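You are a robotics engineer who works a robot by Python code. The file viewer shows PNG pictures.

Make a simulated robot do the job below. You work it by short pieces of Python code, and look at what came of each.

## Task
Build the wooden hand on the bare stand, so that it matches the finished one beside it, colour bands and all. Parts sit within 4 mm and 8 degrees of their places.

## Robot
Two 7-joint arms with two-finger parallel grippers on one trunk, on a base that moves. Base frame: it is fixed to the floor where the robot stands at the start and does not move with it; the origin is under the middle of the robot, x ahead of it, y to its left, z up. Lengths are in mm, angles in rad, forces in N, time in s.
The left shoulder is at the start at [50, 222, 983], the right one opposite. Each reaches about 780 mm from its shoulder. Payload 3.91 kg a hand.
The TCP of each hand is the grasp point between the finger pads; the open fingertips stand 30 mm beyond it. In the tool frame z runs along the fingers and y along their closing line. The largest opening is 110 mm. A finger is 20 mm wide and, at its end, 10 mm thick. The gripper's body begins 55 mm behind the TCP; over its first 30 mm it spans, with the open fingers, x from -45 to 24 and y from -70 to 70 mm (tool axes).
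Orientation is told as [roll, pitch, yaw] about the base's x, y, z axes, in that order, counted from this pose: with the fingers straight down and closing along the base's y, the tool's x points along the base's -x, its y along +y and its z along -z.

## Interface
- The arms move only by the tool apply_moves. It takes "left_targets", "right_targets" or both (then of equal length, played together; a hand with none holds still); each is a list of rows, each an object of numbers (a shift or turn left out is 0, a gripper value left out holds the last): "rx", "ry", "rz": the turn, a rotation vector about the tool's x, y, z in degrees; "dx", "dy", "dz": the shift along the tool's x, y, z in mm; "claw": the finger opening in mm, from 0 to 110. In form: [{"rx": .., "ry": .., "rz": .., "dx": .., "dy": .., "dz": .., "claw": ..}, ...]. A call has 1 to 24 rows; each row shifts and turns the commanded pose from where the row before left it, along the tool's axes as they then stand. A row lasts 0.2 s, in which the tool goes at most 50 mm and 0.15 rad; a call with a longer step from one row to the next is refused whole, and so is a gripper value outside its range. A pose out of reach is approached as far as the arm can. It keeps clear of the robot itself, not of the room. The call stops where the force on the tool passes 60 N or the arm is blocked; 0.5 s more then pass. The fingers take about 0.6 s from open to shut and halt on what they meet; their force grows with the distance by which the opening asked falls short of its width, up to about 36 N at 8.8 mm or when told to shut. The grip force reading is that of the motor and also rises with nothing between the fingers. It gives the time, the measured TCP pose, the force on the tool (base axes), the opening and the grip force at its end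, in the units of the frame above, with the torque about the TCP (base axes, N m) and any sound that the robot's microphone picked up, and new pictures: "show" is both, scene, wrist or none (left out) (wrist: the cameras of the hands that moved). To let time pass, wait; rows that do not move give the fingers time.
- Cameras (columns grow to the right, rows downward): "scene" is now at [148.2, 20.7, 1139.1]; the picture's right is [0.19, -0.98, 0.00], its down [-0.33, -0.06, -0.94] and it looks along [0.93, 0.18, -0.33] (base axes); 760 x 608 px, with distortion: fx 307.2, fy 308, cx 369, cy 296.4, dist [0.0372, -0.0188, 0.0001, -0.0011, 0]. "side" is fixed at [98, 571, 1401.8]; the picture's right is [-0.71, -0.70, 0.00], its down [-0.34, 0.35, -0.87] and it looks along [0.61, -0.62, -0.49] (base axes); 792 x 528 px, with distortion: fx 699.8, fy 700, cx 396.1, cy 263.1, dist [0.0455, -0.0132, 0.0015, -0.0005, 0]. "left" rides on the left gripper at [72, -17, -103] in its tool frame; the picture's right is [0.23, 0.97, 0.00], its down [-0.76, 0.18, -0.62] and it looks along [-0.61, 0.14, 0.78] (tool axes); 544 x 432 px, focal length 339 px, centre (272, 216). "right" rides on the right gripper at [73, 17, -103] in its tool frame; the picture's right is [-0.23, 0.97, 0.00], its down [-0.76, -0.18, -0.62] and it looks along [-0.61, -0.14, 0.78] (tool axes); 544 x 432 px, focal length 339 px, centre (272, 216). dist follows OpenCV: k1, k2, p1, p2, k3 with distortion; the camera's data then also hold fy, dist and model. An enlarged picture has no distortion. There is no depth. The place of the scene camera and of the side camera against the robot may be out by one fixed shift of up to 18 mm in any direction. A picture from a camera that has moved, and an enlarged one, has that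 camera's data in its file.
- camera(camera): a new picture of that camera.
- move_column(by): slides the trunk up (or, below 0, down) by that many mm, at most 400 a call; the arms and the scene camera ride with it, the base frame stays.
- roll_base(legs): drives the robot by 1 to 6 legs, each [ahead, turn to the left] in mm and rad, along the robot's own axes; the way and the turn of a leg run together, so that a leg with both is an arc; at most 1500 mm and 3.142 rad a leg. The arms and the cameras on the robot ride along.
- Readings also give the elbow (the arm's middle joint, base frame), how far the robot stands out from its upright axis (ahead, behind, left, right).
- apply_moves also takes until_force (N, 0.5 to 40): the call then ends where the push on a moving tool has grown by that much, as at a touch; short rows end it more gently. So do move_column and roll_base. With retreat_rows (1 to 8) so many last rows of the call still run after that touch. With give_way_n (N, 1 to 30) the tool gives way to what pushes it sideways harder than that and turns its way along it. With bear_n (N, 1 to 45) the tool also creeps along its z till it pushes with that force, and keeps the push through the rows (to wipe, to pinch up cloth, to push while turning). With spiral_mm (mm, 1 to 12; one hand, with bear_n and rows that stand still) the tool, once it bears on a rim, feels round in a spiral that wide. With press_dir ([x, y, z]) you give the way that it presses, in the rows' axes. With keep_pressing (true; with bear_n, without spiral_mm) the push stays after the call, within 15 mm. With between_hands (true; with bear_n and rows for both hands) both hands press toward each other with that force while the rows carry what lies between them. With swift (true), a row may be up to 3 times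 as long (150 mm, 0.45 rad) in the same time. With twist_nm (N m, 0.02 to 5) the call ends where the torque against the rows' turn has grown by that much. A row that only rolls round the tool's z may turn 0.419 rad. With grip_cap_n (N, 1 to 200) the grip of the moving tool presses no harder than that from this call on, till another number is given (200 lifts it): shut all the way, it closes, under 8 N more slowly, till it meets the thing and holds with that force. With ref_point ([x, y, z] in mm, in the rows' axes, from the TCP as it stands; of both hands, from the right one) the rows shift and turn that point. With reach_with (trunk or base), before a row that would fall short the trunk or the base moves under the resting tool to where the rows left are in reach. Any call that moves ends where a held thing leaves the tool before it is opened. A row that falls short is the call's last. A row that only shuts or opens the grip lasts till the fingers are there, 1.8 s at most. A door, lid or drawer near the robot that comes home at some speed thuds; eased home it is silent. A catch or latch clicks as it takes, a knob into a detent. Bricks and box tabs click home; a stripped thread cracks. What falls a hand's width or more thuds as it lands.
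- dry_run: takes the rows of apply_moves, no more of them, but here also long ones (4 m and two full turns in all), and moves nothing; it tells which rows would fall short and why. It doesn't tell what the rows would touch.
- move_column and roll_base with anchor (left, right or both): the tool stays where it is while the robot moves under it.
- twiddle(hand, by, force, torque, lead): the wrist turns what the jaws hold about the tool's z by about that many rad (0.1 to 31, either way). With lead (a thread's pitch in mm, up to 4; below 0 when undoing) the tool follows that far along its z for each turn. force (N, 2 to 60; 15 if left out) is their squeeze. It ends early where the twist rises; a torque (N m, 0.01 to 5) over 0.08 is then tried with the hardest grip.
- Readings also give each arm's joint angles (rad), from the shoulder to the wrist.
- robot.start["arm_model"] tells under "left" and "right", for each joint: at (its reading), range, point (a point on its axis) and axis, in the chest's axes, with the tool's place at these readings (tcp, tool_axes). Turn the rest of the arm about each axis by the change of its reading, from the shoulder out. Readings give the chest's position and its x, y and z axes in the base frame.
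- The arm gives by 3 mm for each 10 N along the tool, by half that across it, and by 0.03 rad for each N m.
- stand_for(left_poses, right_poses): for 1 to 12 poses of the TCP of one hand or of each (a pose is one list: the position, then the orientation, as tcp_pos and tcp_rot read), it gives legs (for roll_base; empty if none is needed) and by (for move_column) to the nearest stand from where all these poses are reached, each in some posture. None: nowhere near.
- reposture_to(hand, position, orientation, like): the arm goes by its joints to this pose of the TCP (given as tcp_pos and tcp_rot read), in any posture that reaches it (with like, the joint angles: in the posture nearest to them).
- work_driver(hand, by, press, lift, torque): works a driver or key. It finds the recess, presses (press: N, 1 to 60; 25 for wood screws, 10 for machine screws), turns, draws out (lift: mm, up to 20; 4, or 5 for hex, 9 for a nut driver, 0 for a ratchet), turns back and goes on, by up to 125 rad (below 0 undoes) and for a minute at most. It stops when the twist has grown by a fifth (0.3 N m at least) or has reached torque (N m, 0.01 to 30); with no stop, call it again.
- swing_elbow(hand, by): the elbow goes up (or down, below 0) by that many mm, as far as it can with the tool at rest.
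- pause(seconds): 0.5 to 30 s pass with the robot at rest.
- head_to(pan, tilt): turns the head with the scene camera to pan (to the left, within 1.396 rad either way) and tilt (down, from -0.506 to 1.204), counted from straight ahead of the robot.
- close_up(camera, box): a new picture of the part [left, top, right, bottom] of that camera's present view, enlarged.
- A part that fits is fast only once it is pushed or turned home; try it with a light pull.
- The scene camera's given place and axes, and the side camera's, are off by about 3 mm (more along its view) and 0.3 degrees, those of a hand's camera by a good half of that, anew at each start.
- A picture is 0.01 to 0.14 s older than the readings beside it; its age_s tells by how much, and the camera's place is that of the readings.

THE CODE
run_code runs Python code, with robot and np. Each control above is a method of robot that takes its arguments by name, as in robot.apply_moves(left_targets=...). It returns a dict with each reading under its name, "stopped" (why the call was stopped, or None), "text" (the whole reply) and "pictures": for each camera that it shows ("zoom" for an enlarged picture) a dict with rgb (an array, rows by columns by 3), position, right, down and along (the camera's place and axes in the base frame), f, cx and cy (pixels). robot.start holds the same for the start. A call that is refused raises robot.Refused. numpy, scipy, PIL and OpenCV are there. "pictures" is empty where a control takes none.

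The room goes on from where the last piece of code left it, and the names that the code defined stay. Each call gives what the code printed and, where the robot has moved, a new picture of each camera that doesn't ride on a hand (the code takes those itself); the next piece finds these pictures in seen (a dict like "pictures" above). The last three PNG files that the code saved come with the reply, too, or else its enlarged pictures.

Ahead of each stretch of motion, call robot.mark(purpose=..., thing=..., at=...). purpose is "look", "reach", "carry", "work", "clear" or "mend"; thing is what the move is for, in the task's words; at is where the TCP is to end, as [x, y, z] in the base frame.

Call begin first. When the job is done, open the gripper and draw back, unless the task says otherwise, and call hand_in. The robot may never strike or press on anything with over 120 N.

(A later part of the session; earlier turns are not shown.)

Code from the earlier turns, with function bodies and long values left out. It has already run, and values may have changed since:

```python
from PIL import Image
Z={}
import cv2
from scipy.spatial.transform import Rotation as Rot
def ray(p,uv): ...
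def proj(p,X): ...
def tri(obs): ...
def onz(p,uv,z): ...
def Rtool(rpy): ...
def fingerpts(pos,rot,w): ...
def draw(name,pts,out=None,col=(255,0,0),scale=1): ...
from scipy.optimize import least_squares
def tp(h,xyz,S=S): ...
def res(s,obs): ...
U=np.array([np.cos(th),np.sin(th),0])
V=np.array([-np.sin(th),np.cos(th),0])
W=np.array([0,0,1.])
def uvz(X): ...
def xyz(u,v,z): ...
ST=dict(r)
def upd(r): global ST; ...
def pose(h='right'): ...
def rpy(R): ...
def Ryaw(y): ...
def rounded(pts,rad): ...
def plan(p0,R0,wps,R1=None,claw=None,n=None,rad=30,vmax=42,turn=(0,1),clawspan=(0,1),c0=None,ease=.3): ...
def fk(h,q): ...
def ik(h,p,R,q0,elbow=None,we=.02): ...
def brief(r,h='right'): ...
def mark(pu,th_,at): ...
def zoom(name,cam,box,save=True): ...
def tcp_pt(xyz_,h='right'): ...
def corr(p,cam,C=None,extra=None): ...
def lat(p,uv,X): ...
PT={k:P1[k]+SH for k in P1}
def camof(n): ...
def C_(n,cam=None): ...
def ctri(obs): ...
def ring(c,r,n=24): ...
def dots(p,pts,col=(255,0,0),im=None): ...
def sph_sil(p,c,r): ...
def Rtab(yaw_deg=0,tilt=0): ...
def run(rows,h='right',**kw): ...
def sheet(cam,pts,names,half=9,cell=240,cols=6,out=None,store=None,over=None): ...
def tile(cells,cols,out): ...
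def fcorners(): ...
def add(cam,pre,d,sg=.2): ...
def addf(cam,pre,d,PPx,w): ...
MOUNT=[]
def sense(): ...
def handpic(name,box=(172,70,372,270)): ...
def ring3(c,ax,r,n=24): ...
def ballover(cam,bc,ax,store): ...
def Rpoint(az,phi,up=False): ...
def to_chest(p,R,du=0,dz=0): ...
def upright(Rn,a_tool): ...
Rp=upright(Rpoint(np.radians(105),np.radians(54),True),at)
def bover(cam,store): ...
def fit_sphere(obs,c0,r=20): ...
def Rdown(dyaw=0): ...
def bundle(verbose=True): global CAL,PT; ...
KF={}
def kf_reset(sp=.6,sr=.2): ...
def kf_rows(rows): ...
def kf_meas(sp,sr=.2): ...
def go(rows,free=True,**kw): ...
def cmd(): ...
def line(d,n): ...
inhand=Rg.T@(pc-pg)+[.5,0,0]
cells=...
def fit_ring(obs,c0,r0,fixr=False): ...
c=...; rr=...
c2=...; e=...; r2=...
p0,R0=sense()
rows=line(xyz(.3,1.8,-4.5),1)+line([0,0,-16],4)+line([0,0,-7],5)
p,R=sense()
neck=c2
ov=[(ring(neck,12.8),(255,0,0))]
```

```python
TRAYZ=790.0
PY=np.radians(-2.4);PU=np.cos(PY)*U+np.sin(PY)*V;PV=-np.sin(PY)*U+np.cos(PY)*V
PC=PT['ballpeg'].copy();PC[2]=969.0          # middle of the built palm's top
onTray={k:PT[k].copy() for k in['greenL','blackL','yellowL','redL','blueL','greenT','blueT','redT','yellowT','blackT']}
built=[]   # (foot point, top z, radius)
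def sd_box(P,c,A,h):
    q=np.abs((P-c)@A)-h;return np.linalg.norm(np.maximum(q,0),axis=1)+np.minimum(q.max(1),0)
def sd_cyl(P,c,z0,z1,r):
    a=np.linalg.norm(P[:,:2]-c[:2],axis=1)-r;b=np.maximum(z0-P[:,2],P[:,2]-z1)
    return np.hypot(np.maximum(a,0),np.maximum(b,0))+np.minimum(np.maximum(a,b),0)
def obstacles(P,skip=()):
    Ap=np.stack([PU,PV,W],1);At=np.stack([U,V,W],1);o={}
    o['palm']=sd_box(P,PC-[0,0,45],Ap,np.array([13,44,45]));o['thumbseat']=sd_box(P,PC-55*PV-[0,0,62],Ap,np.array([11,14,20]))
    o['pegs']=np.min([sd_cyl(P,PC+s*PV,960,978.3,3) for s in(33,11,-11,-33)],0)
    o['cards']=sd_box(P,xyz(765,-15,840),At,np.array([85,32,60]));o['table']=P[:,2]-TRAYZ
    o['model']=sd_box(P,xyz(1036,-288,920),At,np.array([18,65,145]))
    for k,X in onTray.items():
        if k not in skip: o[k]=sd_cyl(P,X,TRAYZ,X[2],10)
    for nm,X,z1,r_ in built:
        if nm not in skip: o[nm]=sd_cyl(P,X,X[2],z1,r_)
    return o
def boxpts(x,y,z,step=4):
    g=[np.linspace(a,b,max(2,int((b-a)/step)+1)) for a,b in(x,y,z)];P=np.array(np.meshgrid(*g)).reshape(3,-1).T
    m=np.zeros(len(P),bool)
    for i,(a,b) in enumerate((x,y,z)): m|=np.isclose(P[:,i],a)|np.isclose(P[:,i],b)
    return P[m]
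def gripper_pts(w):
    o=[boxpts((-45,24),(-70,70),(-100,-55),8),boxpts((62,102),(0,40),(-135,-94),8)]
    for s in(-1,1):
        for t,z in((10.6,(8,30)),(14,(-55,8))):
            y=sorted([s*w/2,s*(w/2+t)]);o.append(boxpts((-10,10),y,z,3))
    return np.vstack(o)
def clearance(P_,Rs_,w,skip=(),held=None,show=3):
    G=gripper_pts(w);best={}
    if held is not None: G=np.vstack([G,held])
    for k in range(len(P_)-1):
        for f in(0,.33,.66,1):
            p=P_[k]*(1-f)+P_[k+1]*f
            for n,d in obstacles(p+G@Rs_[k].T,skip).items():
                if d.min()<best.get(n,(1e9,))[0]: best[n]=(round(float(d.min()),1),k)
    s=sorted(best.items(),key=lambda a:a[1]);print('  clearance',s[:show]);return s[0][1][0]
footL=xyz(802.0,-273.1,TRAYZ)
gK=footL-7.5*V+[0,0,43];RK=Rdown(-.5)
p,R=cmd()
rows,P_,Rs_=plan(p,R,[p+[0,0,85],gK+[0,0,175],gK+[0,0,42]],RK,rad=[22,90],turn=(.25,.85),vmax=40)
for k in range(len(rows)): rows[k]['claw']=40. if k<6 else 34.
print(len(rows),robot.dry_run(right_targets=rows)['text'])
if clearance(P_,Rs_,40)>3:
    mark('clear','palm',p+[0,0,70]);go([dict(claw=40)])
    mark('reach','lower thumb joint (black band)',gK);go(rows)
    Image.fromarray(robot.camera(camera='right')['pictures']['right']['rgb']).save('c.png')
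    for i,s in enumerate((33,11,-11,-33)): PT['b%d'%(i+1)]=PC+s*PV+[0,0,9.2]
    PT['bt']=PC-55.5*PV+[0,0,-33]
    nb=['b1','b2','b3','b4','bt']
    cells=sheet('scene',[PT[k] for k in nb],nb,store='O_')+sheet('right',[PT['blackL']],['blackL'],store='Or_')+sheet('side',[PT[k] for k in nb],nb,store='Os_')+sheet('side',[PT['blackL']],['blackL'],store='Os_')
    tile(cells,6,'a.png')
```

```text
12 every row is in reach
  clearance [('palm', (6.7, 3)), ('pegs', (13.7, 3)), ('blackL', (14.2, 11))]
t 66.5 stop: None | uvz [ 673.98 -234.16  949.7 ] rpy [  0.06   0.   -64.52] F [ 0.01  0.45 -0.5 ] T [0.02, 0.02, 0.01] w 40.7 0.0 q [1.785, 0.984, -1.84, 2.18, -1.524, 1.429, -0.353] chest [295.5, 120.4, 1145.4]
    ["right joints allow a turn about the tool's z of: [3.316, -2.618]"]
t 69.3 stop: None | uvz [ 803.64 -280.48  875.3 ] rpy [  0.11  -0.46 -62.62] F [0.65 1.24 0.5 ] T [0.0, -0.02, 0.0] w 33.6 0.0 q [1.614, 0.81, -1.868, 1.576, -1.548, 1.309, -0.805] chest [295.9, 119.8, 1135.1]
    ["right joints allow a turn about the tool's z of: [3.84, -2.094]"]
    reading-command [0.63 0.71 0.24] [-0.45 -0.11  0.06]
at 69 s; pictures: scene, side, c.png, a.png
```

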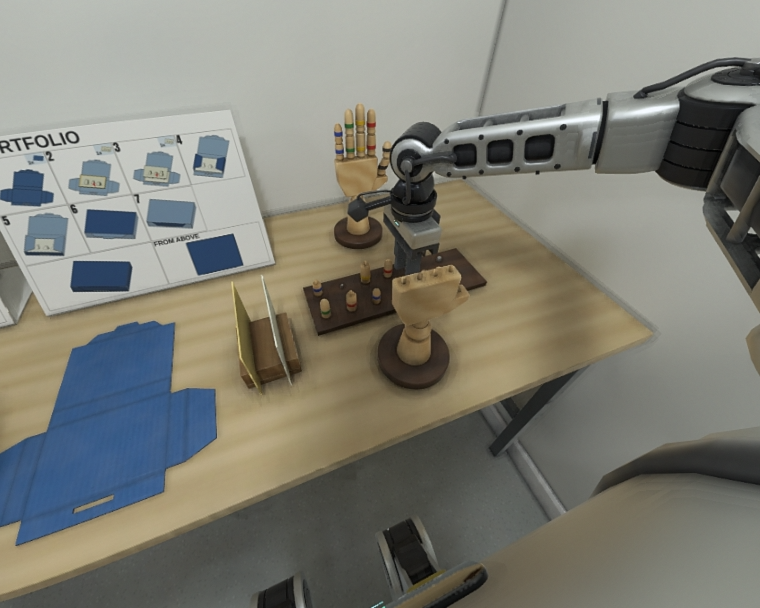

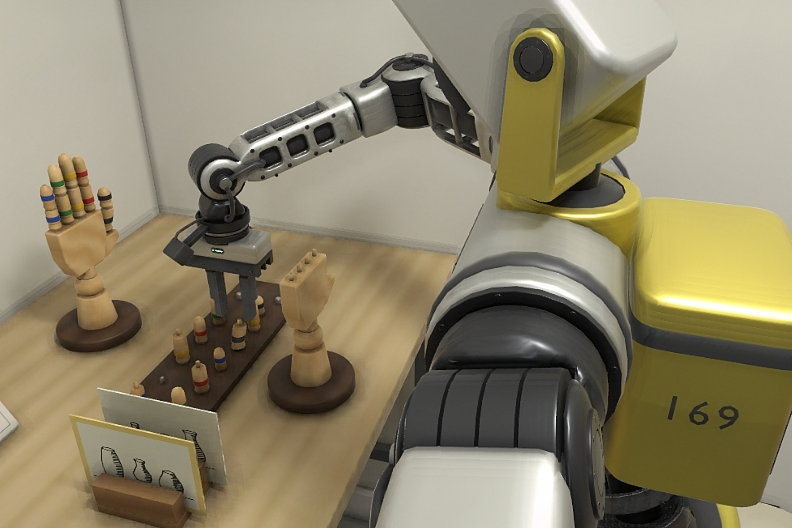

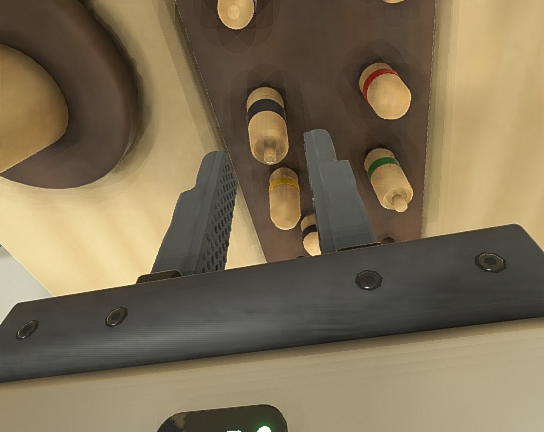

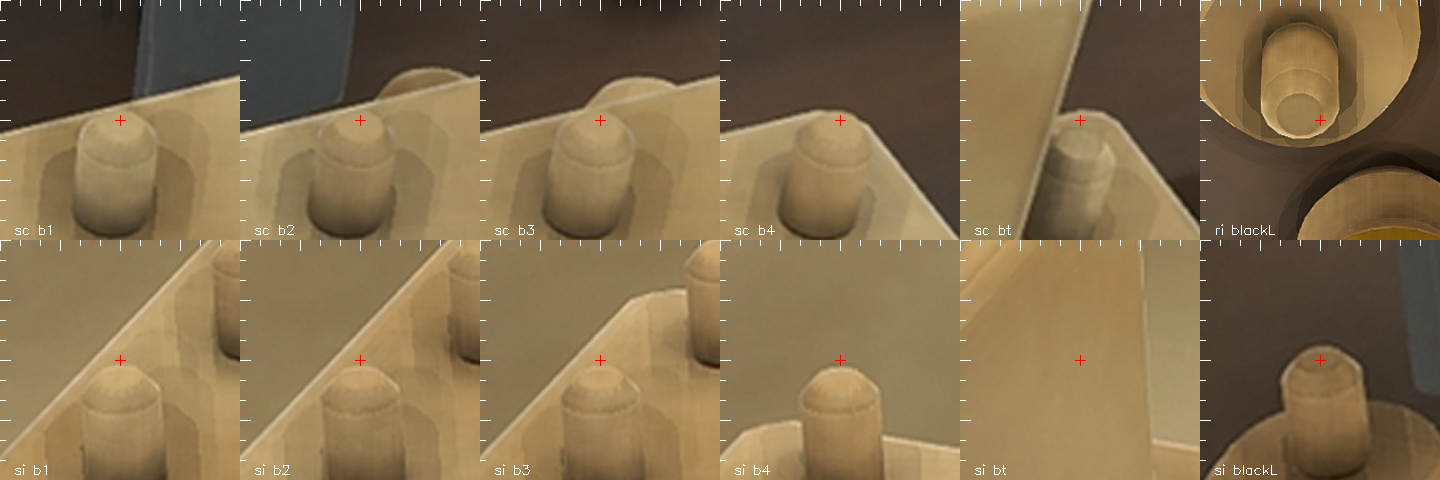

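```python
def ftri(k,a,b,pa,pb):
    X,e=tri([(C_(pa+k),(a[0]%240,a[1]%240)),(C_(pb+k),(b[0]%240,b[1]%240))]);print(k,uvz(X),e);return X
for k,a,b in[('b1',(117,130),(121,379)),('b2',(357,129),(361,379)),('b3',(596,130),(600,379)),('b4',(835,129),(840,380))]: PT[k]=ftri(k,a,b,'O_','Os_')
Bc=np.mean([PT['b%d'%i] for i in(1,2,3,4)],0);dv=uvz(PT['b4']-PT['b1']);PY=np.arctan2(dv[0],-dv[1]);print(uvz(Bc),np.degrees(PY))
PU=np.cos(PY)*U+np.sin(PY)*V;PV=-np.sin(PY)*U+np.cos(PY)*V;PC=Bc-[0,0,9]
o,d=ray(C_('O_bt'),(1081%240,145));PT['bt']=o+d*((Bc-o)@PU)/(d@PU);print('thumb peg',uvz(PT['bt']),(PT['bt']-Bc)@PV,(PT['bt']-Bc)[2])
def cam_in_tool(name):
    """the hand camera of this picture, placed in the tool frame"""
    c=Z[name];Rc=np.stack([c['right'],c['down'],c['along']],1);u_,_,v_=np.linalg.svd(Rc);Rc=u_@v_
    t=np.mean([m[1] for m in MOUNT],0);Rm=Rot.concatenate([m[2] for m in MOUNT]).mean().as_matrix()
    p2,R2=c['position']+Rc@t,Rc@Rm;q=corr(c,'right')
    q.update(position=R2.T@(q['position']-p2),right=R2.T@q['right'],down=R2.T@q['down'],along=R2.T@q['along']);return q
def seen_at(name,uv,z):
    p,R=sense();o,d=ray(cam_in_tool(name),uv);o,d=p+R@o,R@d;return o+d*(z-o[2])/d[2]
X=seen_at('Or_blackL',(100,113),PT['blackL'][2]);print('blackL by hand camera',uvz(X),'fixed',uvz(PT['blackL']),'cmd',uvz(cmd()[0]),'sense',uvz(sense()[0]))
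```

```text
b1 [ 674.28 -204.91  976.69] [0.21, 0.21]
b2 [ 673.43 -227.02  976.66] [0.25, 0.25]
b3 [ 672.55 -249.01  976.61] [0.2, 0.2]
b4 [ 671.69 -271.05  976.57] [0.27, 0.27]
[ 672.99 -238.    976.63] -2.239289140959017
thumb peg [ 670.78 -294.54  932.5 ] -56.58757736371539 -44.12997445032522
blackL by hand camera [ 801.53 -284.87  834.79] fixed [ 801.84 -285.16  834.79] cmd [ 802.19 -280.49  875.17] sense [ 802.63 -279.89  875.24]
at 69 s; pictures: none, as the robot has not moved
```

```python
PT['bt']=Bc-56.1*PV+[0,0,-44]
def grasp(g,Rg,thing,cap=20,n=5):
    p,R=cmd();rows,P_,Rs_=plan(p,R,[g+[0,0,.6*(p[2]-g[2])],g],Rg,n=n,rad=10,turn=(0,.6))
    mark('reach',thing,g);r=go(rows);e=uvz(sense()[0]-g);print('  err',e)
    if r['stopped'] or abs(e[0])>1.5: return False
    go([dict(claw=0),dict()],grip_cap_n=cap);return True
gK=xyz(801.8,-280.6,833)
if grasp(gK,RK,'lower thumb joint (black band)'):
    pg,Rg=sense();h0=handpic('h0',(182,110,362,253))
    inhand=Rg.T@(footL+xyz(-.2,.2,0)-pg);print(inhand)
    RK2=Rdown(np.degrees(PY));inhand[1]=0
    seat=PT['bt']-[0,0,9]-RK2@inhand
    mark('carry','lower thumb joint (black band)',seat)
    r=go(line([0,0,13],3),until_force=6)
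    h1=handpic('h1',(182,110,362,253));Image.fromarray(np.hstack([h0['rgb'],h1['rgb']])).save('b.png')
```

```text
t 70.7 stop: None | uvz [ 800.83 -280.24  832.  ] rpy [  0.11  -0.46 -62.62] F [-0.14 -0.49  0.2 ] T [-0.01, 0.0, -0.02] w 33.6 0.1 q [1.529, 0.789, -1.888, 1.539, -1.599, 1.227, -0.803] chest [295.9, 119.9, 1135.1]
    ["right joints allow a turn about the tool's z of: [3.665, -2.094]"]
    reading-command [-1.36  0.32 -1.29] [-0.46 -0.08  0.1 ]
  err [-1.36  0.32 -1.29]
t 71.9 stop: None | uvz [ 801.73 -280.04  830.9 ] rpy [  0.29   0.06 -62.74] F [ 2.26 -0.85 -0.1 ] T [-0.02, -0.07, -0.03] w 18.8 17.0 q [1.527, 0.794, -1.883, 1.539, -1.595, 1.223, -0.806] chest [296.1, 119.9, 1135.1]
    ["right joints allow a turn about the tool's z of: [3.665, -2.094]"]
[ 6.86  0.37 41.05]
t 72.9 stop: None | uvz [ 801.1  -280.38  846.1 ] rpy [  0.17   0.11 -62.51] F [-0.19 -0.35  0.8 ] T [0.0, 0.0, 0.04] w 18.8 16.7 q [1.552, 0.805, -1.873, 1.555, -1.58, 1.253, -0.808] chest [295.8, 119.8, 1135.1]
    ["right joints allow a turn about the tool's z of: [3.665, -2.094]"]
    reading-command [-0.57  0.65  0.63] [ 0.17 -0.14  0.09]
at 73 s; pictures: scene, side, b.png
```

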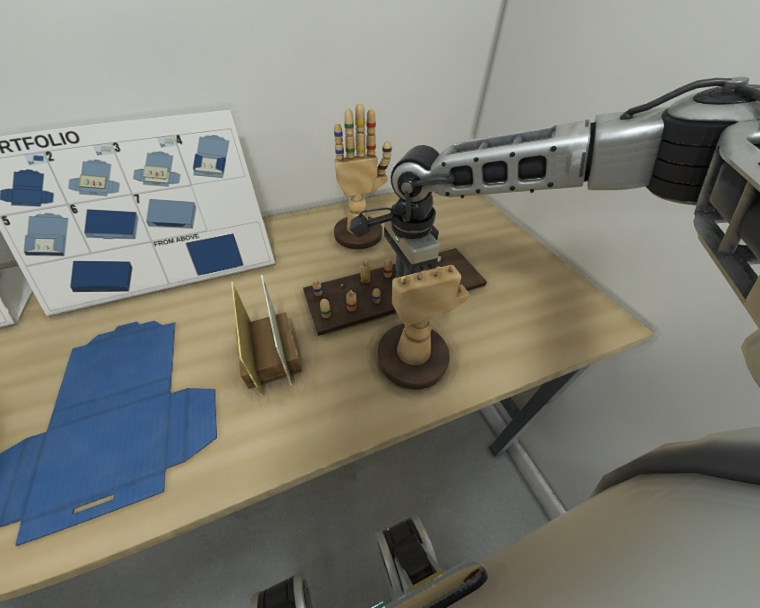

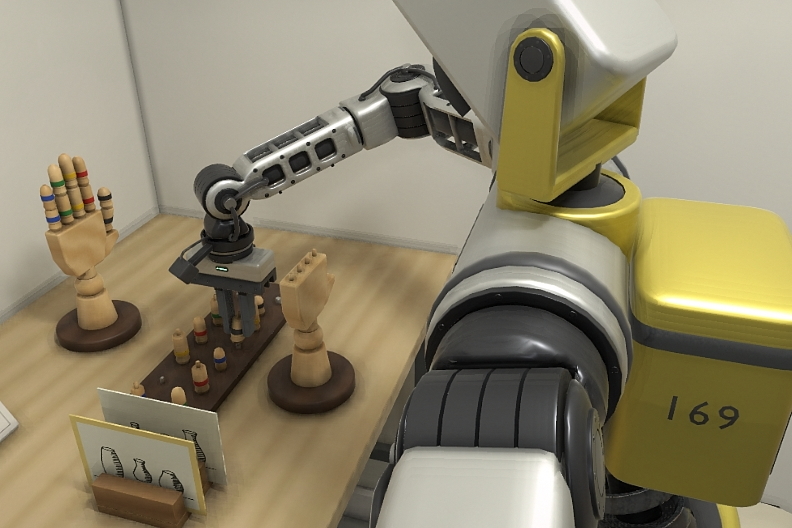

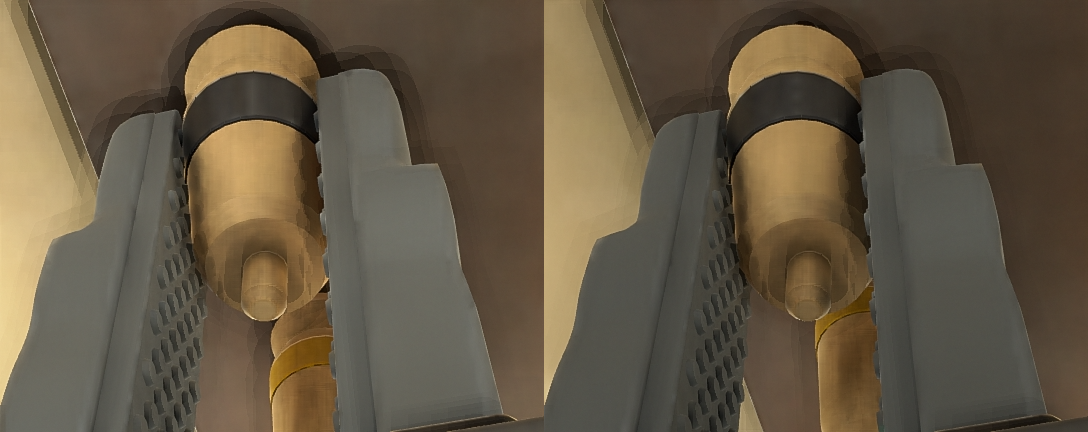

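```python
del onTray['blackL']
def cylpts(c,z0,z1,r):
    return np.vstack([ring([c[0],c[1],z],r,12) for z in np.linspace(z0,z1,5)])
held=np.vstack([cylpts(inhand,inhand[2]-12,inhand[2],9.7),cylpts(inhand-[12,0,0],inhand[2]-36,inhand[2]-28,9.7)])
p,R=cmd()
rows,P_,Rs_=plan(p,R,[p+[0,0,130],seat-22*PV+[0,0,40],seat-1.5*PV+[0,0,16]],RK2,rad=[60,22],vmax=34)
print(len(rows),robot.dry_run(right_targets=rows)['text'])
if clearance(P_,Rs_,19,held=held)>2:
    go(rows);p,R=sense();print('err',uvz(p-seat))
    foot=p+R@inhand;top=foot-12.06*PV+[0,0,44.8]
    ov=[(ring(foot+[0,0,4.5],9.5),(255,0,0)),(ring(top,1.8,8),(0,0,255)),(ring(PT['bt'],1.8,8),(0,255,0)),(ring(PT['bt']-[0,0,9],3,12),(0,255,0))]
    c=foot+[0,0,15]
    tile(sheet('scene',[c],['f'],half=36,cell=540,store='I_',over=ov)+sheet('side',[c],['f'],half=36,cell=540,store='J_',over=ov)+sheet('right',[c],['f'],half=36,cell=540,store='M_',over=ov),3,'a.png')
```

```text
12 every row is in reach
  clearance [('palm', (3.9, 11)), ('thumbseat', (14.0, 11)), ('pegs', (14.5, 11))]
t 75.8 stop: None | uvz [ 670.78 -301.77  980.1 ] rpy [  0.    -0.11 -64.29] F [ 0.04 -0.14 -1.  ] T [0.0, -0.04, 0.06] w 18.9 17.6 q [1.833, 1.208, -1.77, 2.171, -1.471, 1.56, -0.583] chest [294.7, 119.5, 1143.8]
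    ["right joints allow a turn about the tool's z of: [3.491, -2.269]"]
    reading-command [ 0.65  0.74 -1.02] [-0.19 -0.01  0.2 ]
err [ 0.59 -0.76 14.98]
at 76 s; pictures: scene, side, a.png
```

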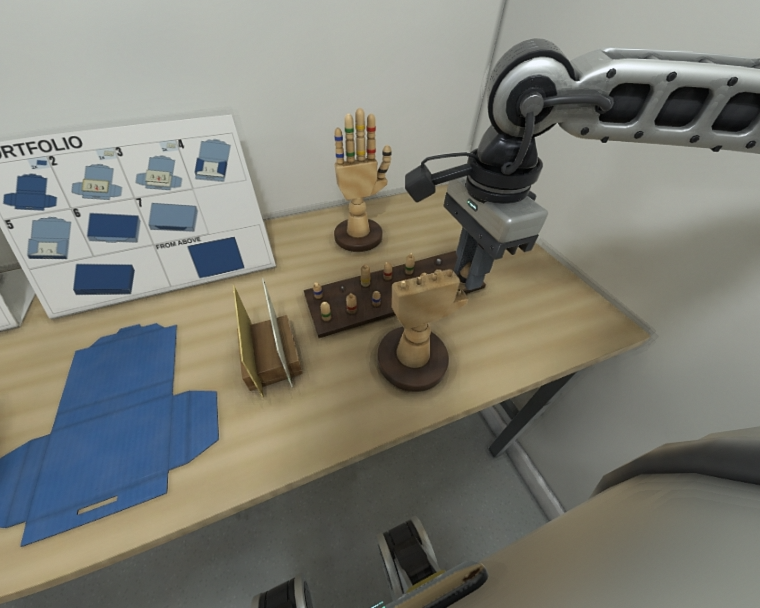

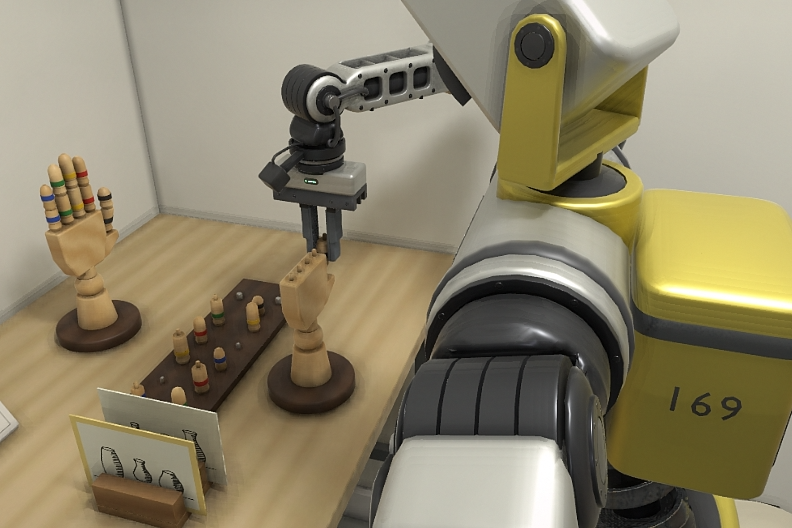

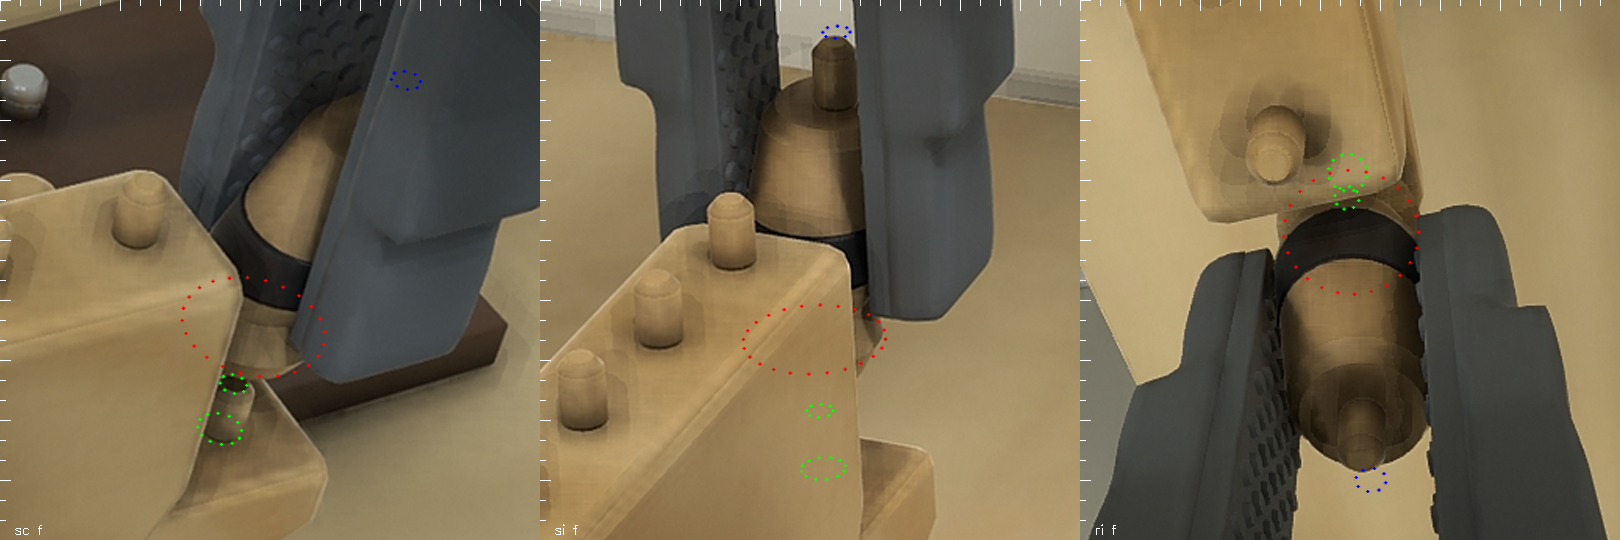

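```python
h2=handpic('h2',(182,110,362,253));Image.fromarray(np.hstack([h0['rgb'],h1['rgb'],h2['rgb']])).save('b.png')
o,d=ray(cam_in_tool('h0'),(264,299));print('tip in tool at z=-3.8',o+d*(inhand[2]-44.8-o[2])/d[2],'expected',inhand-[12.06,0,44.8])
print(uvz(top),'tip side+hand',[ (uvz(a),b) for a,b in [tri([(C_('J_f'),(293,44)),(C_('M_f'),(281,452))])]])
print(uvz(Z['M_f']['position']),uvz(p),R.T@(Z['M_f']['position']-p))
```

```text
tip in tool at z=-3.8 [-1.11 -0.43 -3.75] expected [-5.2   0.   -3.75]
[ 670.9  -307.    983.39] tip side+hand [(array([ 670.41, -303.59,  982.88]), [0.53, 0.53])]
[ 690.51 -228.75 1082.1 ] [ 671.12 -301.66  979.66] [  73.22   16.82 -102.68]
at 76 s; pictures: b.png
```

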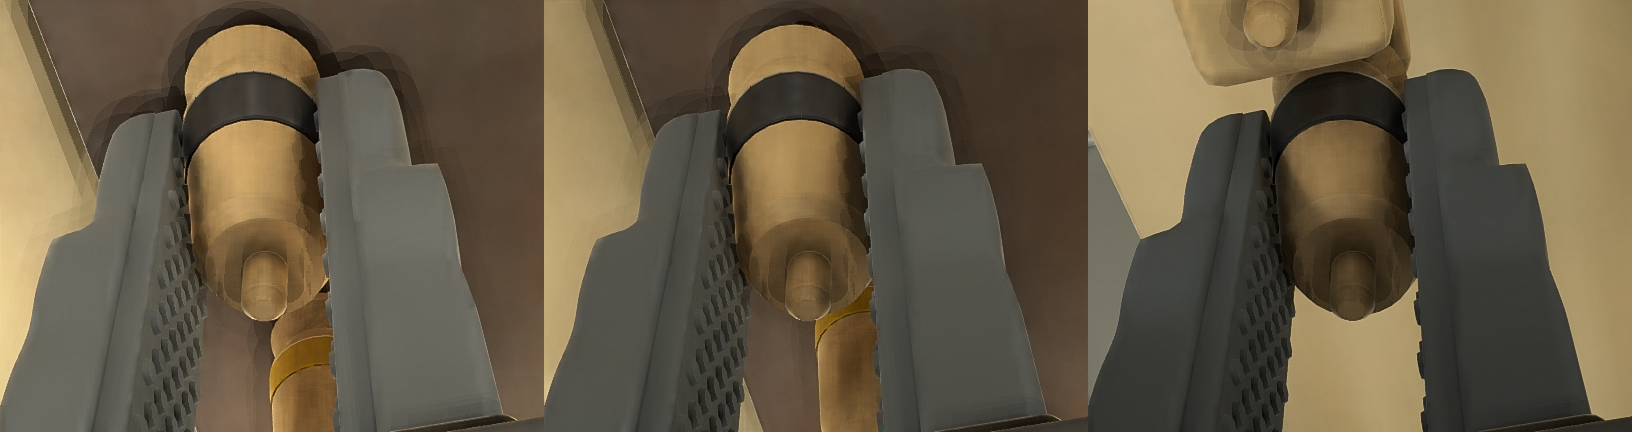

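```python
def rotp(P,a,c): return (np.array(P)-c)@Rot.from_rotvec([0,np.radians(a),0]).as_matrix().T+c
ims=[]
for a in(0,-5.5):
    c=cam_in_tool('h0');piv=inhand-[0,0,5]
    k=rotp(ring(inhand-[0,0,4.5],9.5,40),a,piv);t=rotp(np.vstack([ring(inhand-[12,0,44.8],1.8,10),ring(inhand-[12,0,35.8],3,12),ring(inhand-[12,0,35.8],7.5,24)]),a,piv)
    im=dots(c,k);dots(c,t,(0,0,255),im);ims.append(cv2.resize(im[:360,140:400],None,fx=2,fy=2,interpolation=cv2.INTER_CUBIC))
# the same model on the part as it stood on the tray
for n,q in(('sc_tray2',(170,375)),('c_tray',(622,290))):
    c=C_(n);f0=xyz(802,-273.1,790);im=dots(c,ring(f0+[0,0,4.5],9.5,30));dots(c,ring(PT['blackL']-[0,0,9],7.5,24),(0,0,255),im)
    ims.append(cv2.resize(im[q[1]-90:q[1]+90,q[0]-65:q[0]+65],None,fx=4,fy=4,interpolation=cv2.INTER_CUBIC))
Image.fromarray(np.hstack(ims)).save('a.png')
```

```text
at 76 s; pictures: none, as the robot has not moved
```

View /workdir/runs/start0/a.png

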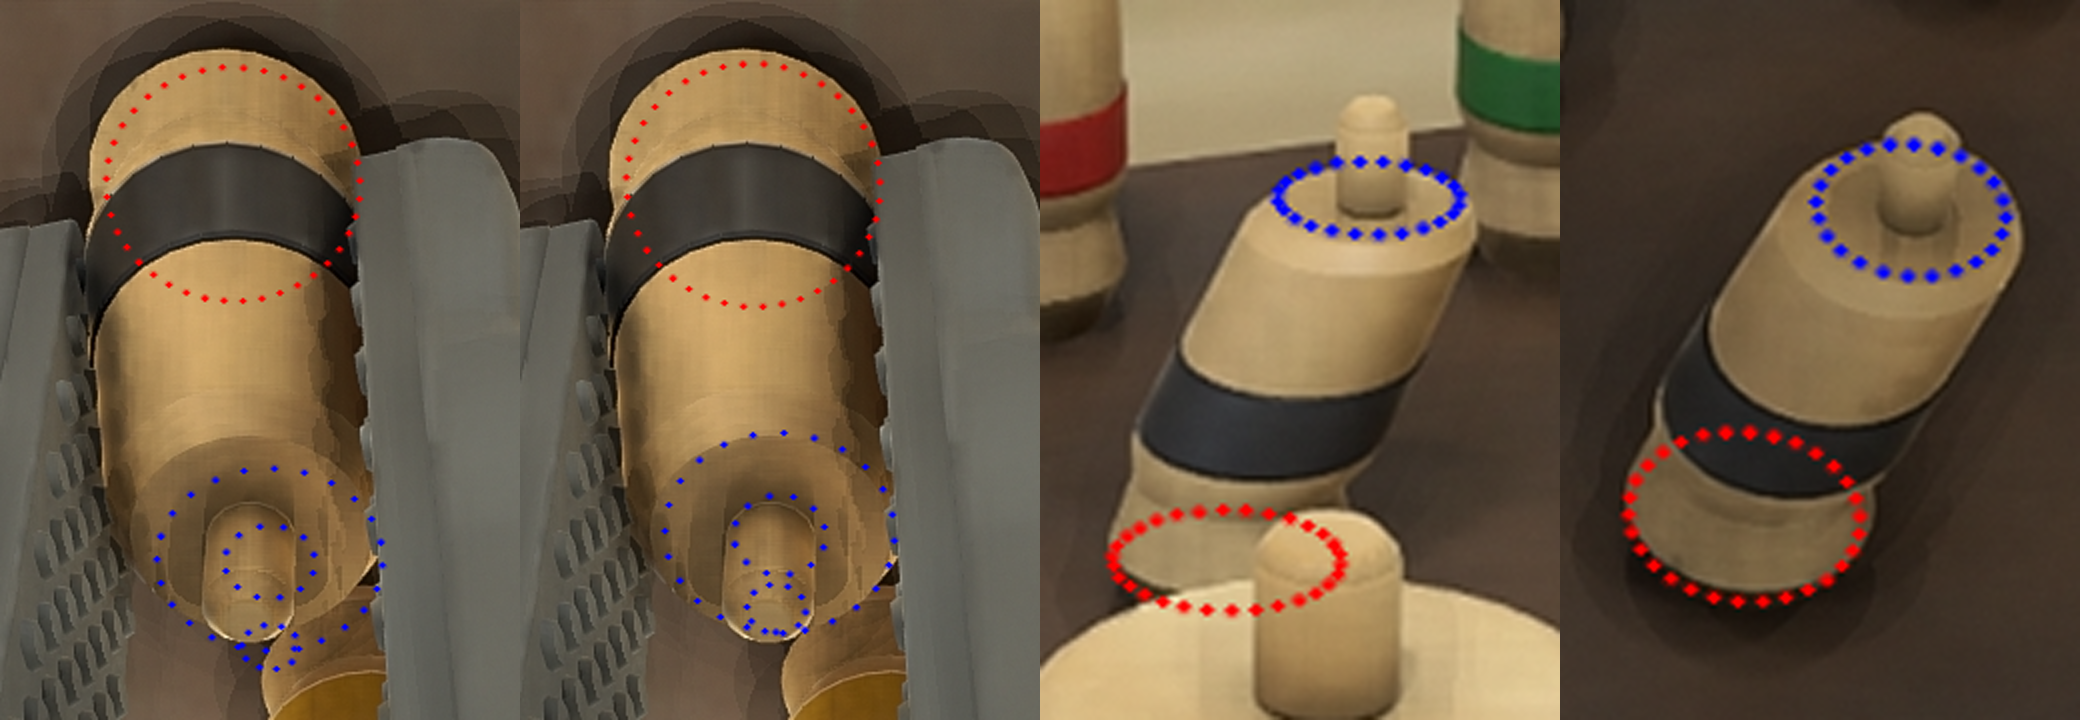

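```python
p,R=sense();ih=inhand+[.8,0,0];foot=p+R@ih
kn=p+rotp(ring(ih-[0,0,5.5],10,30),-4.3,ih)@R.T
ov=[(kn,(255,0,0)),(ring(PT['bt'],1.8,8),(0,255,0))]
c=foot+[0,0,1]
tile(sheet('scene',[c],['f'],half=15,cell=600,store='I_',over=ov)+sheet('side',[c],['f'],half=15,cell=600,store='J_',over=ov),2,'a.png')
print(uvz(foot),uvz(PT['bt']))
```

```text
[ 671.4  -294.15  938.58] [ 670.8  -294.05  932.63]
at 76 s; pictures: a.png
```

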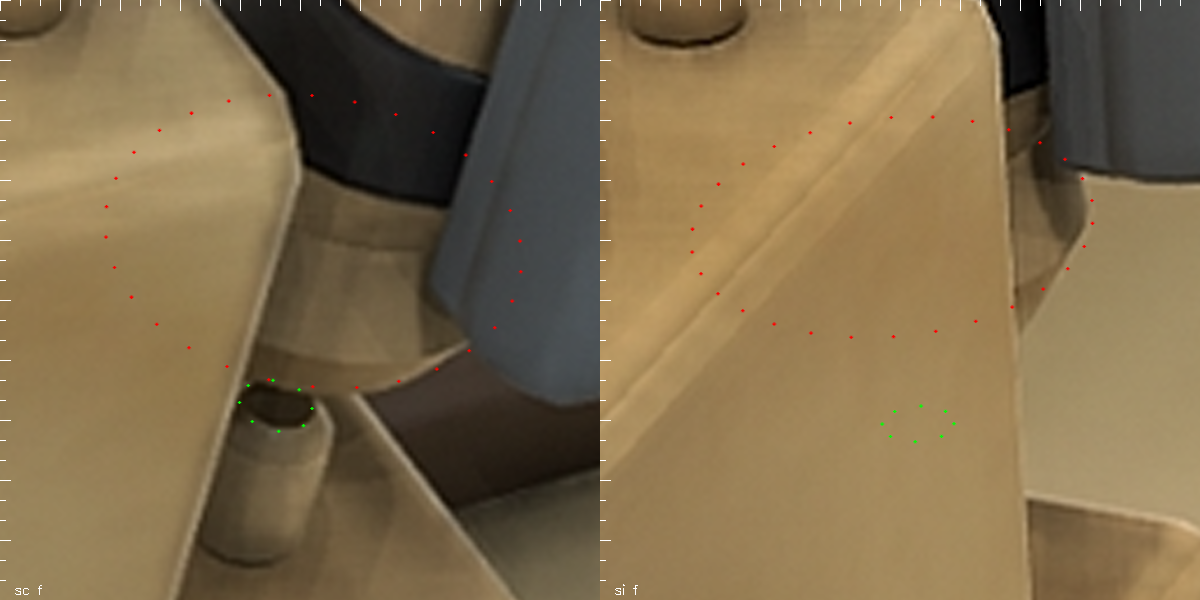

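View /workdir/runs/start0/a.png

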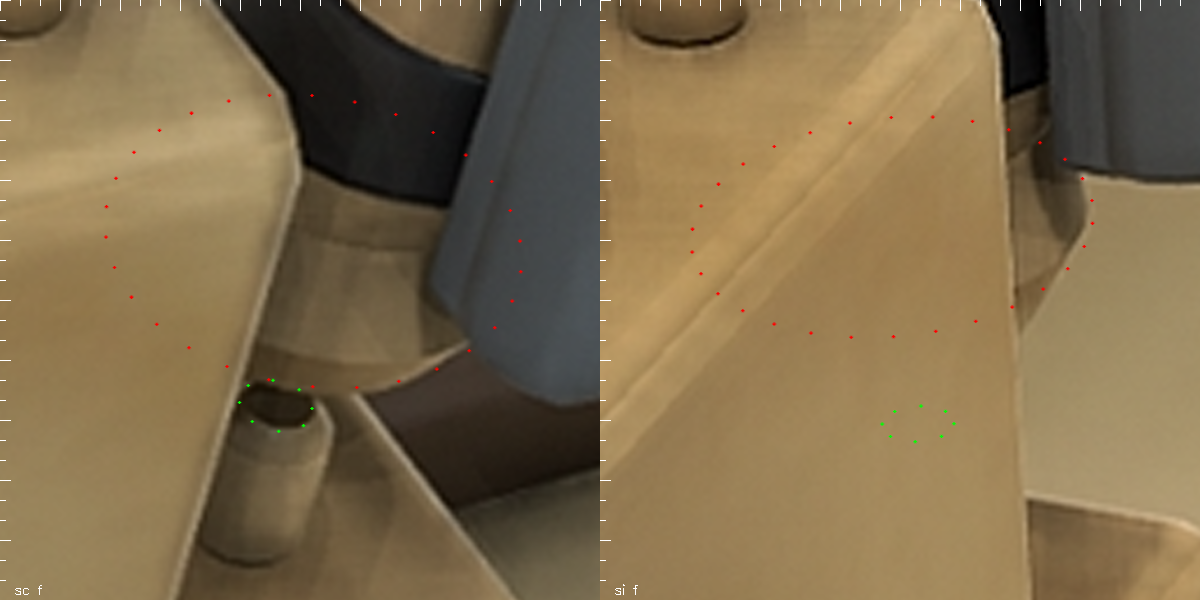

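```python
def insert(ih,Rend,corr_,gap,thing,first=3.,push=12,extra=6,nfirst=2):
    """turn about the held foot to Rend while shifting by corr_, then straight down: gap to the seat and a push"""
    p,R=cmd();ps,Rs=sense();f=p+R@ih
    Rn=Rend;pn=f+corr_-[0,0,first]-Rn@ih
    rows,_,_=plan(p,R,[pn],Rn,n=nfirst,ease=0)
    def ln(dz,n):
        v=Rn.T@np.array([0,0,-dz/n]);return [dict(dx=float(v[0]),dy=float(v[1]),dz=float(v[2])) for _ in range(n)]
    rest=gap-first-1
    rows+=ln(rest,int(np.ceil(rest/4.5)))+ln(1+extra,5)
    mark('carry',thing,pn-[0,0,gap-first])
    r=run(rows,until_force=push)
    kf_rows(rows);p1,R1=sense();KF['p']=p1;KF['P'][:3,:]=0;KF['P'][:,:3]=0;KF['P'][:3,:3]=np.eye(3)*.7**2
    print('  foot moved',uvz(p1+R1@ih-ps-Rs@ih),'of',gap);return 'snap' in r['text']
Rend=RK2@Rot.from_rotvec([0,np.radians(4.3),0]).as_matrix()
ok=insert(ih,Rend,xyz(-.7,.4,0),15.6,'lower thumb joint (black band)',first=2);print(ok)
c=PT['bt']+[0,0,10]
top=PT['bt']-12.06*PV+[0,0,35.8];ov=[(ring(top,1.8,8),(0,0,255))]
tile(sheet('scene',[c],['f'],half=36,cell=540,store='I_',over=ov)+sheet('side',[c],['f'],half=36,cell=540,store='J_',over=ov)+sheet('right',[c],['f'],half=36,cell=540,store='M_',over=ov),3,'a.png')
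```

```text
t 78.5 stop: stopped in row 10 (right hand): the force on the tool changed by as much as was asked; the commanded pose now lies on the row's line, as far along as the tool got | uvz [ 669.81 -303.18  963.8 ] rpy [  0.     4.41 -64.57] F [-1.61  1.87  3.6 ] T [0.04, 0.04, -0.02] w 18.9 17.2 q [1.778, 1.264, -1.768, 2.168, -1.473, 1.473, -0.637] chest [294.2, 119.7, 1143.7]
    ["right joints allow a turn about the tool's z of: [3.665, -2.269]", 'heard: snap', "stopped in row 10 (right hand): the force on the tool changed by as much as was asked; the commanded pose now lies on the row's line, as far along as the tool got"]
  foot moved [ -1.42   1.78 -15.11] of 15.6
True
at 78 s; pictures: scene, side, a.png
```

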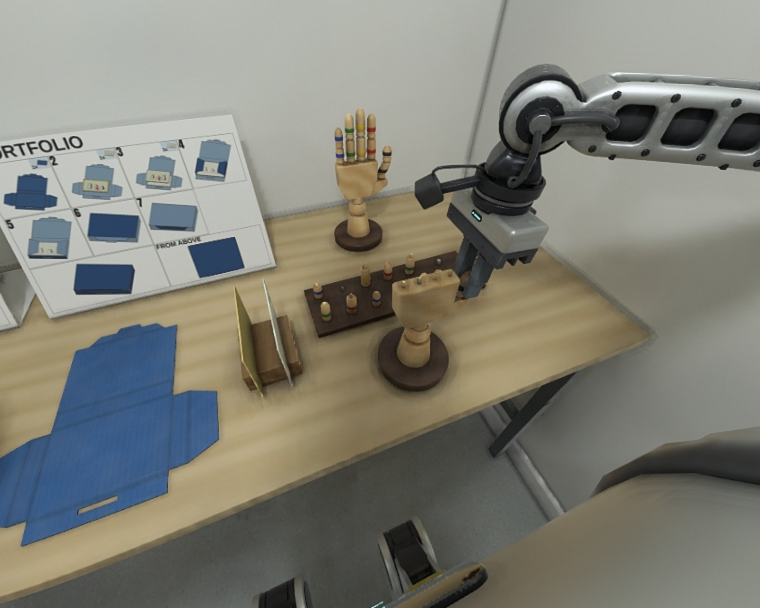

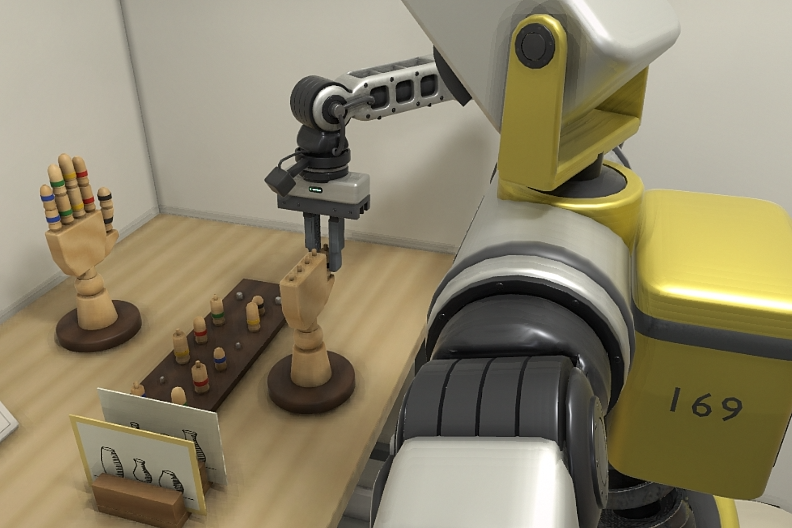

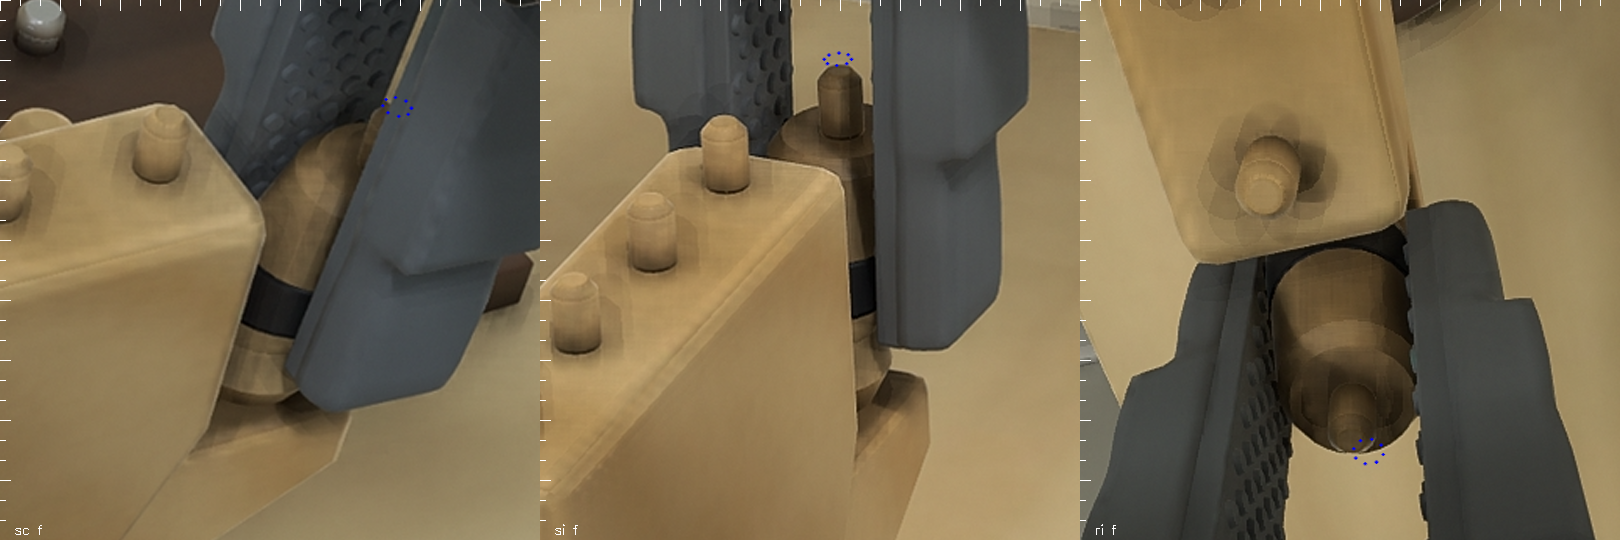

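```python
built.append(('blackL',PT['bt']-9*PV-[0,0,0],PT['bt'][2]+36,9))
def next_hover(key,thing,prev,grip_z,rise,open_=32,dyaw=0,over=None,hov=None,rad=(18,80),skip=()):
    X=PT[key];g=np.array([X[0],X[1],TRAYZ+grip_z+30]);Rg=Rdown(dyaw)
    hv=np.array([X[0],X[1],X[2]+30+(hov or 9)])
    p,R=cmd();top=p+[0,0,rise];mid=np.array([X[0],X[1],over or top[2]-25])
    rows,P_,Rs_=plan(p,R,[top,mid,hv],Rg,rad=list(rad),turn=(.25,.85),vmax=40)
    t=robot.dry_run(right_targets=rows)['text'];print(len(rows),t)
    c=clearance(P_,Rs_,open_,skip=skip)
    return rows,g,Rg,('every row is in reach' in t),c
def release_and_go(rows,g,prev,thing,open_=32):
    mark('clear',prev,cmd()[0]+[0,0,55]);go([dict(claw=open_)])
    mark('reach',thing,g);return go(rows)
rows,g,Rg,ok,c=next_hover('blackT','thumb tip','lower thumb joint',11,66)
if ok and c>1.5:
    release_and_go(rows,g,'lower thumb joint (black band)','thumb tip (black band)')
    PT['t_black']=PT['bt']-12.06*PV+[0,0,35.8]
    tile(sheet('right',[PT['blackT']],['top'],store='Or_')+sheet('scene',[PT['t_black'],PT['b4'],PT['b1']],['peg','b4','b1'],store='O_')+sheet('side',[PT['t_black'],PT['b4']],['peg','b4'],store='Os_'),6,'a.png')
```

```text
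12 every row is in reach
  clearance [('blackL', (6.1, 1)), ('thumbseat', (8.8, 0)), ('palm', (9.2, 0))]
t 79.4 stop: None | uvz [ 669.77 -303.05  963.9 ] rpy [  0.11   4.24 -64.52] F [ 0.41  0.13 -0.3 ] T [-0.03, 0.01, 0.01] w 32.2 0.1 q [1.778, 1.264, -1.768, 2.171, -1.475, 1.475, -0.632] chest [294.6, 119.5, 1143.8]
    ["right joints allow a turn about the tool's z of: [3.491, -2.269]"]
t 82.1 stop: None | uvz [ 817.23 -365.99  860.4 ] rpy [  0.11   0.06 -62.28] F [-0.35  0.19 -0.4 ] T [-0.04, -0.01, -0.01] w 32.2 0.0 q [1.504, 0.925, -1.798, 1.41, -1.566, 1.286, -1.079] chest [295.4, 121.2, 1149.2]
    ["right joints allow a turn about the tool's z of: [4.014, -1.92]"]
    reading-command [ 1.93 -1.51 -1.66] [ 0.05 -0.12 -0.07]
at 82 s; pictures: scene, side, a.png
```

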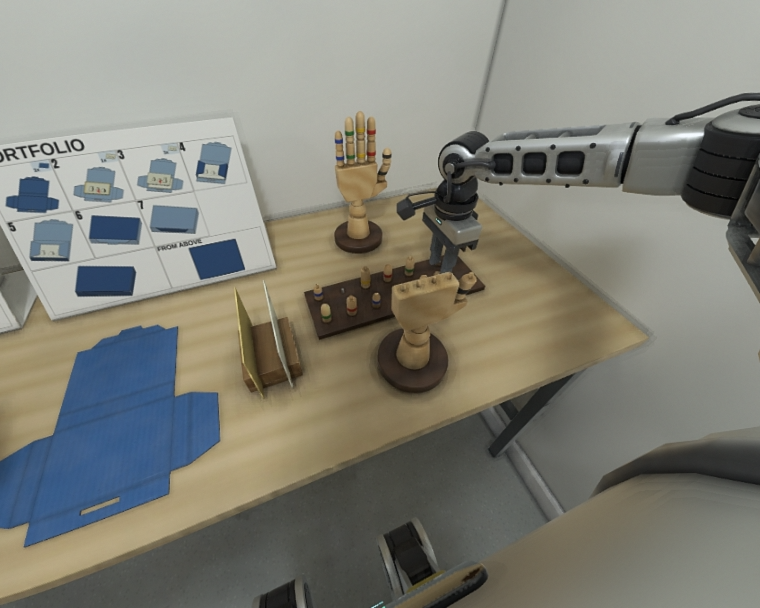

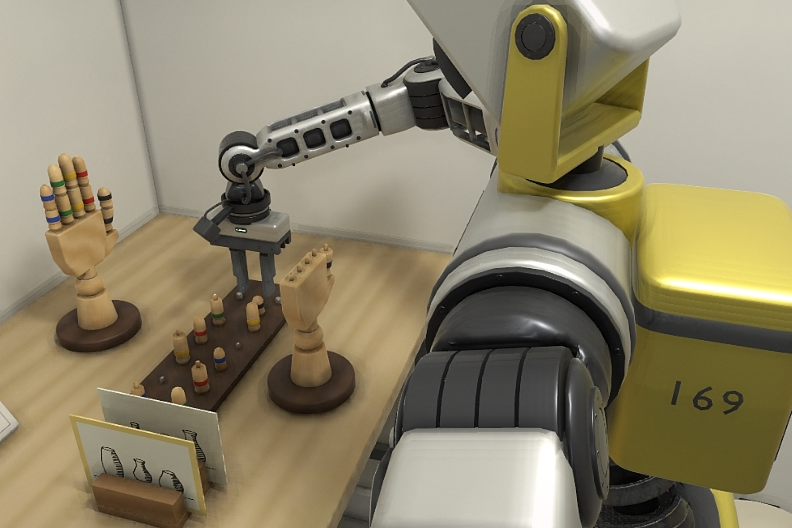

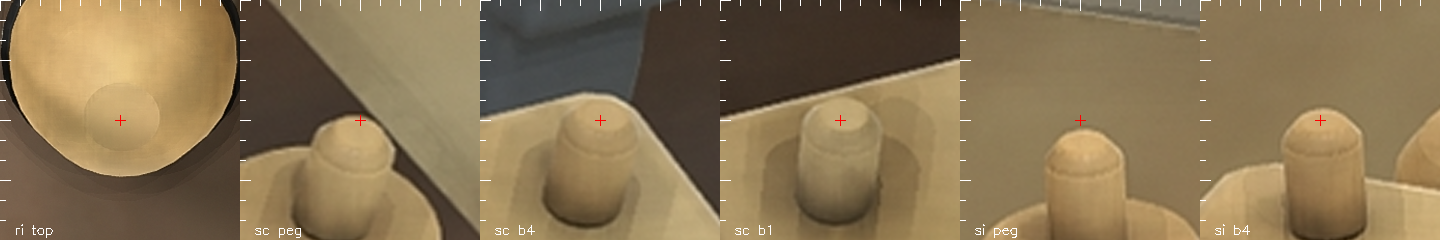

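```python
PT['t_black']=ftri('peg',(358,135),(1084,143),'O_','Os_');print((PT['t_black']-Bc)@PV,(PT['t_black']-Bc)@PU,(PT['t_black']-Bc)[2])
X=seen_at('Or_top',(122,118),PT['blackT'][2]);print(uvz(X),uvz(PT['blackT']))
g=np.r_[(X[:2]+PT['blackT'][:2])/2,TRAYZ+41]
HB=(182,110,362,253)
def pick(key,g,Rg,thing,cap=18,lift=13):
    global h0,h1,inhand,pg
    if not grasp(g,Rg,thing,cap): return False
    pg,R_=sense();h0=handpic('h0',HB)
    inhand=R_.T@(np.r_[g[:2],TRAYZ]-pg);print('  foot in hand',inhand);inhand[1]=0
    onTray.pop(key,None);return True
def carry(key,peg,thing,wps=None,lift=13,hover=6,over=40,bias=0,rad=(60,25),guard=True):
    global seat,Rp,h1,h2
    Rp=Rdown(np.degrees(PY));seat=peg-[0,0,9]-Rp@inhand
    H=PT[key][2]-TRAYZ;held=cylpts(inhand,inhand[2]-H,inhand[2],9.6)
    mark('carry',thing,seat)
    if lift:
        r=go(line([0,0,lift],3),until_force=6)
        if r['stopped']: return False
    p,R=cmd();hv=seat+[0,0,9+hover]+bias*PV
    wps=wps or [np.r_[p[:2],seat[2]+over-15],seat+[0,0,over+9]+2*bias*PV]
    rows,P_,Rs_=plan(p,R,list(wps)+[hv],Rp,rad=list(rad),vmax=36)
    t=robot.dry_run(right_targets=rows)['text'];print(len(rows),t)
    if clearance(P_,Rs_,ST['right_grip_width'],held=held)<1.5 or 'every row is in reach' not in t: return False
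    r=go(rows);h2=handpic('h2',HB);Image.fromarray(np.hstack([h0['rgb'],h2['rgb']])).save('b.png')
    print('  err',uvz(sense()[0]-seat));return not r['stopped']
def look_hover(key,peg,rk=9.5):
    p,R=sense();foot=p+R@inhand;top=foot-R[:,2]*(PT[key][2]-TRAYZ)
    ov=[(ring(foot+[0,0,5.5],rk),(255,0,0)),(ring(top,2,8),(0,0,255)),(ring(peg,1.8,8),(0,255,0))];c=(foot+top)/2-[0,0,8]
    hf=max(32,(top[2]-foot[2])/2+10)
    tile(sum([sheet(cam,[c],['f'],half=hf,cell=600,store=s,over=ov) for cam,s in(('scene','I_'),('side','J_'),('right','M_'))],[]),3,'a.png')
    print('  foot',uvz(foot),'peg',uvz(peg))
if pick('blackT',g,Rg,'thumb tip (black band)'):
    if carry('blackT',PT['t_black'],'thumb tip (black band)',lift=0): look_hover('blackT',PT['t_black'],10)
```

```text
peg [ 670.49 -306.69  966.32] [0.19, 0.19]
-68.73769579919768 0.18350298333086565 -10.313471122781266
[ 815.59 -363.95  823.84] [ 814.82 -364.4   823.84]
t 83.4 stop: None | uvz [ 815.   -365.94  828.9 ] rpy [  0.11   0.06 -62.28] F [1.58 0.64 0.6 ] T [-0.03, 0.01, 0.0] w 32.2 0.1 q [1.442, 0.902, -1.806, 1.372, -1.585, 1.222, -1.086] chest [295.3, 121.2, 1149.2]
    ["right joints allow a turn about the tool's z of: [4.014, -1.92]"]
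    reading-command [-0.02 -1.17 -1.78] [ 0.08 -0.12 -0.14]
  err [-0.02 -1.17 -1.78]
t 84.8 stop: None | uvz [ 814.63 -366.2   828.5 ] rpy [  0.11   0.06 -62.28] F [1.17 0.29 0.2 ] T [0.01, -0.03, -0.01] w 18.2 17.7 q [1.44, 0.902, -1.806, 1.372, -1.585, 1.22, -1.086] chest [295.3, 121.1, 1149.2]
    ["right joints allow a turn about the tool's z of: [4.014, -1.92]"]
  foot in hand [ 1.34  0.28 38.81]
14 every row is in reach
  clearance [('table', (1.4, 0)), ('blackL', (3.7, 13)), ('palm', (15.8, 13))]
at 85 s; pictures: scene, side, 455_zoom.png
```

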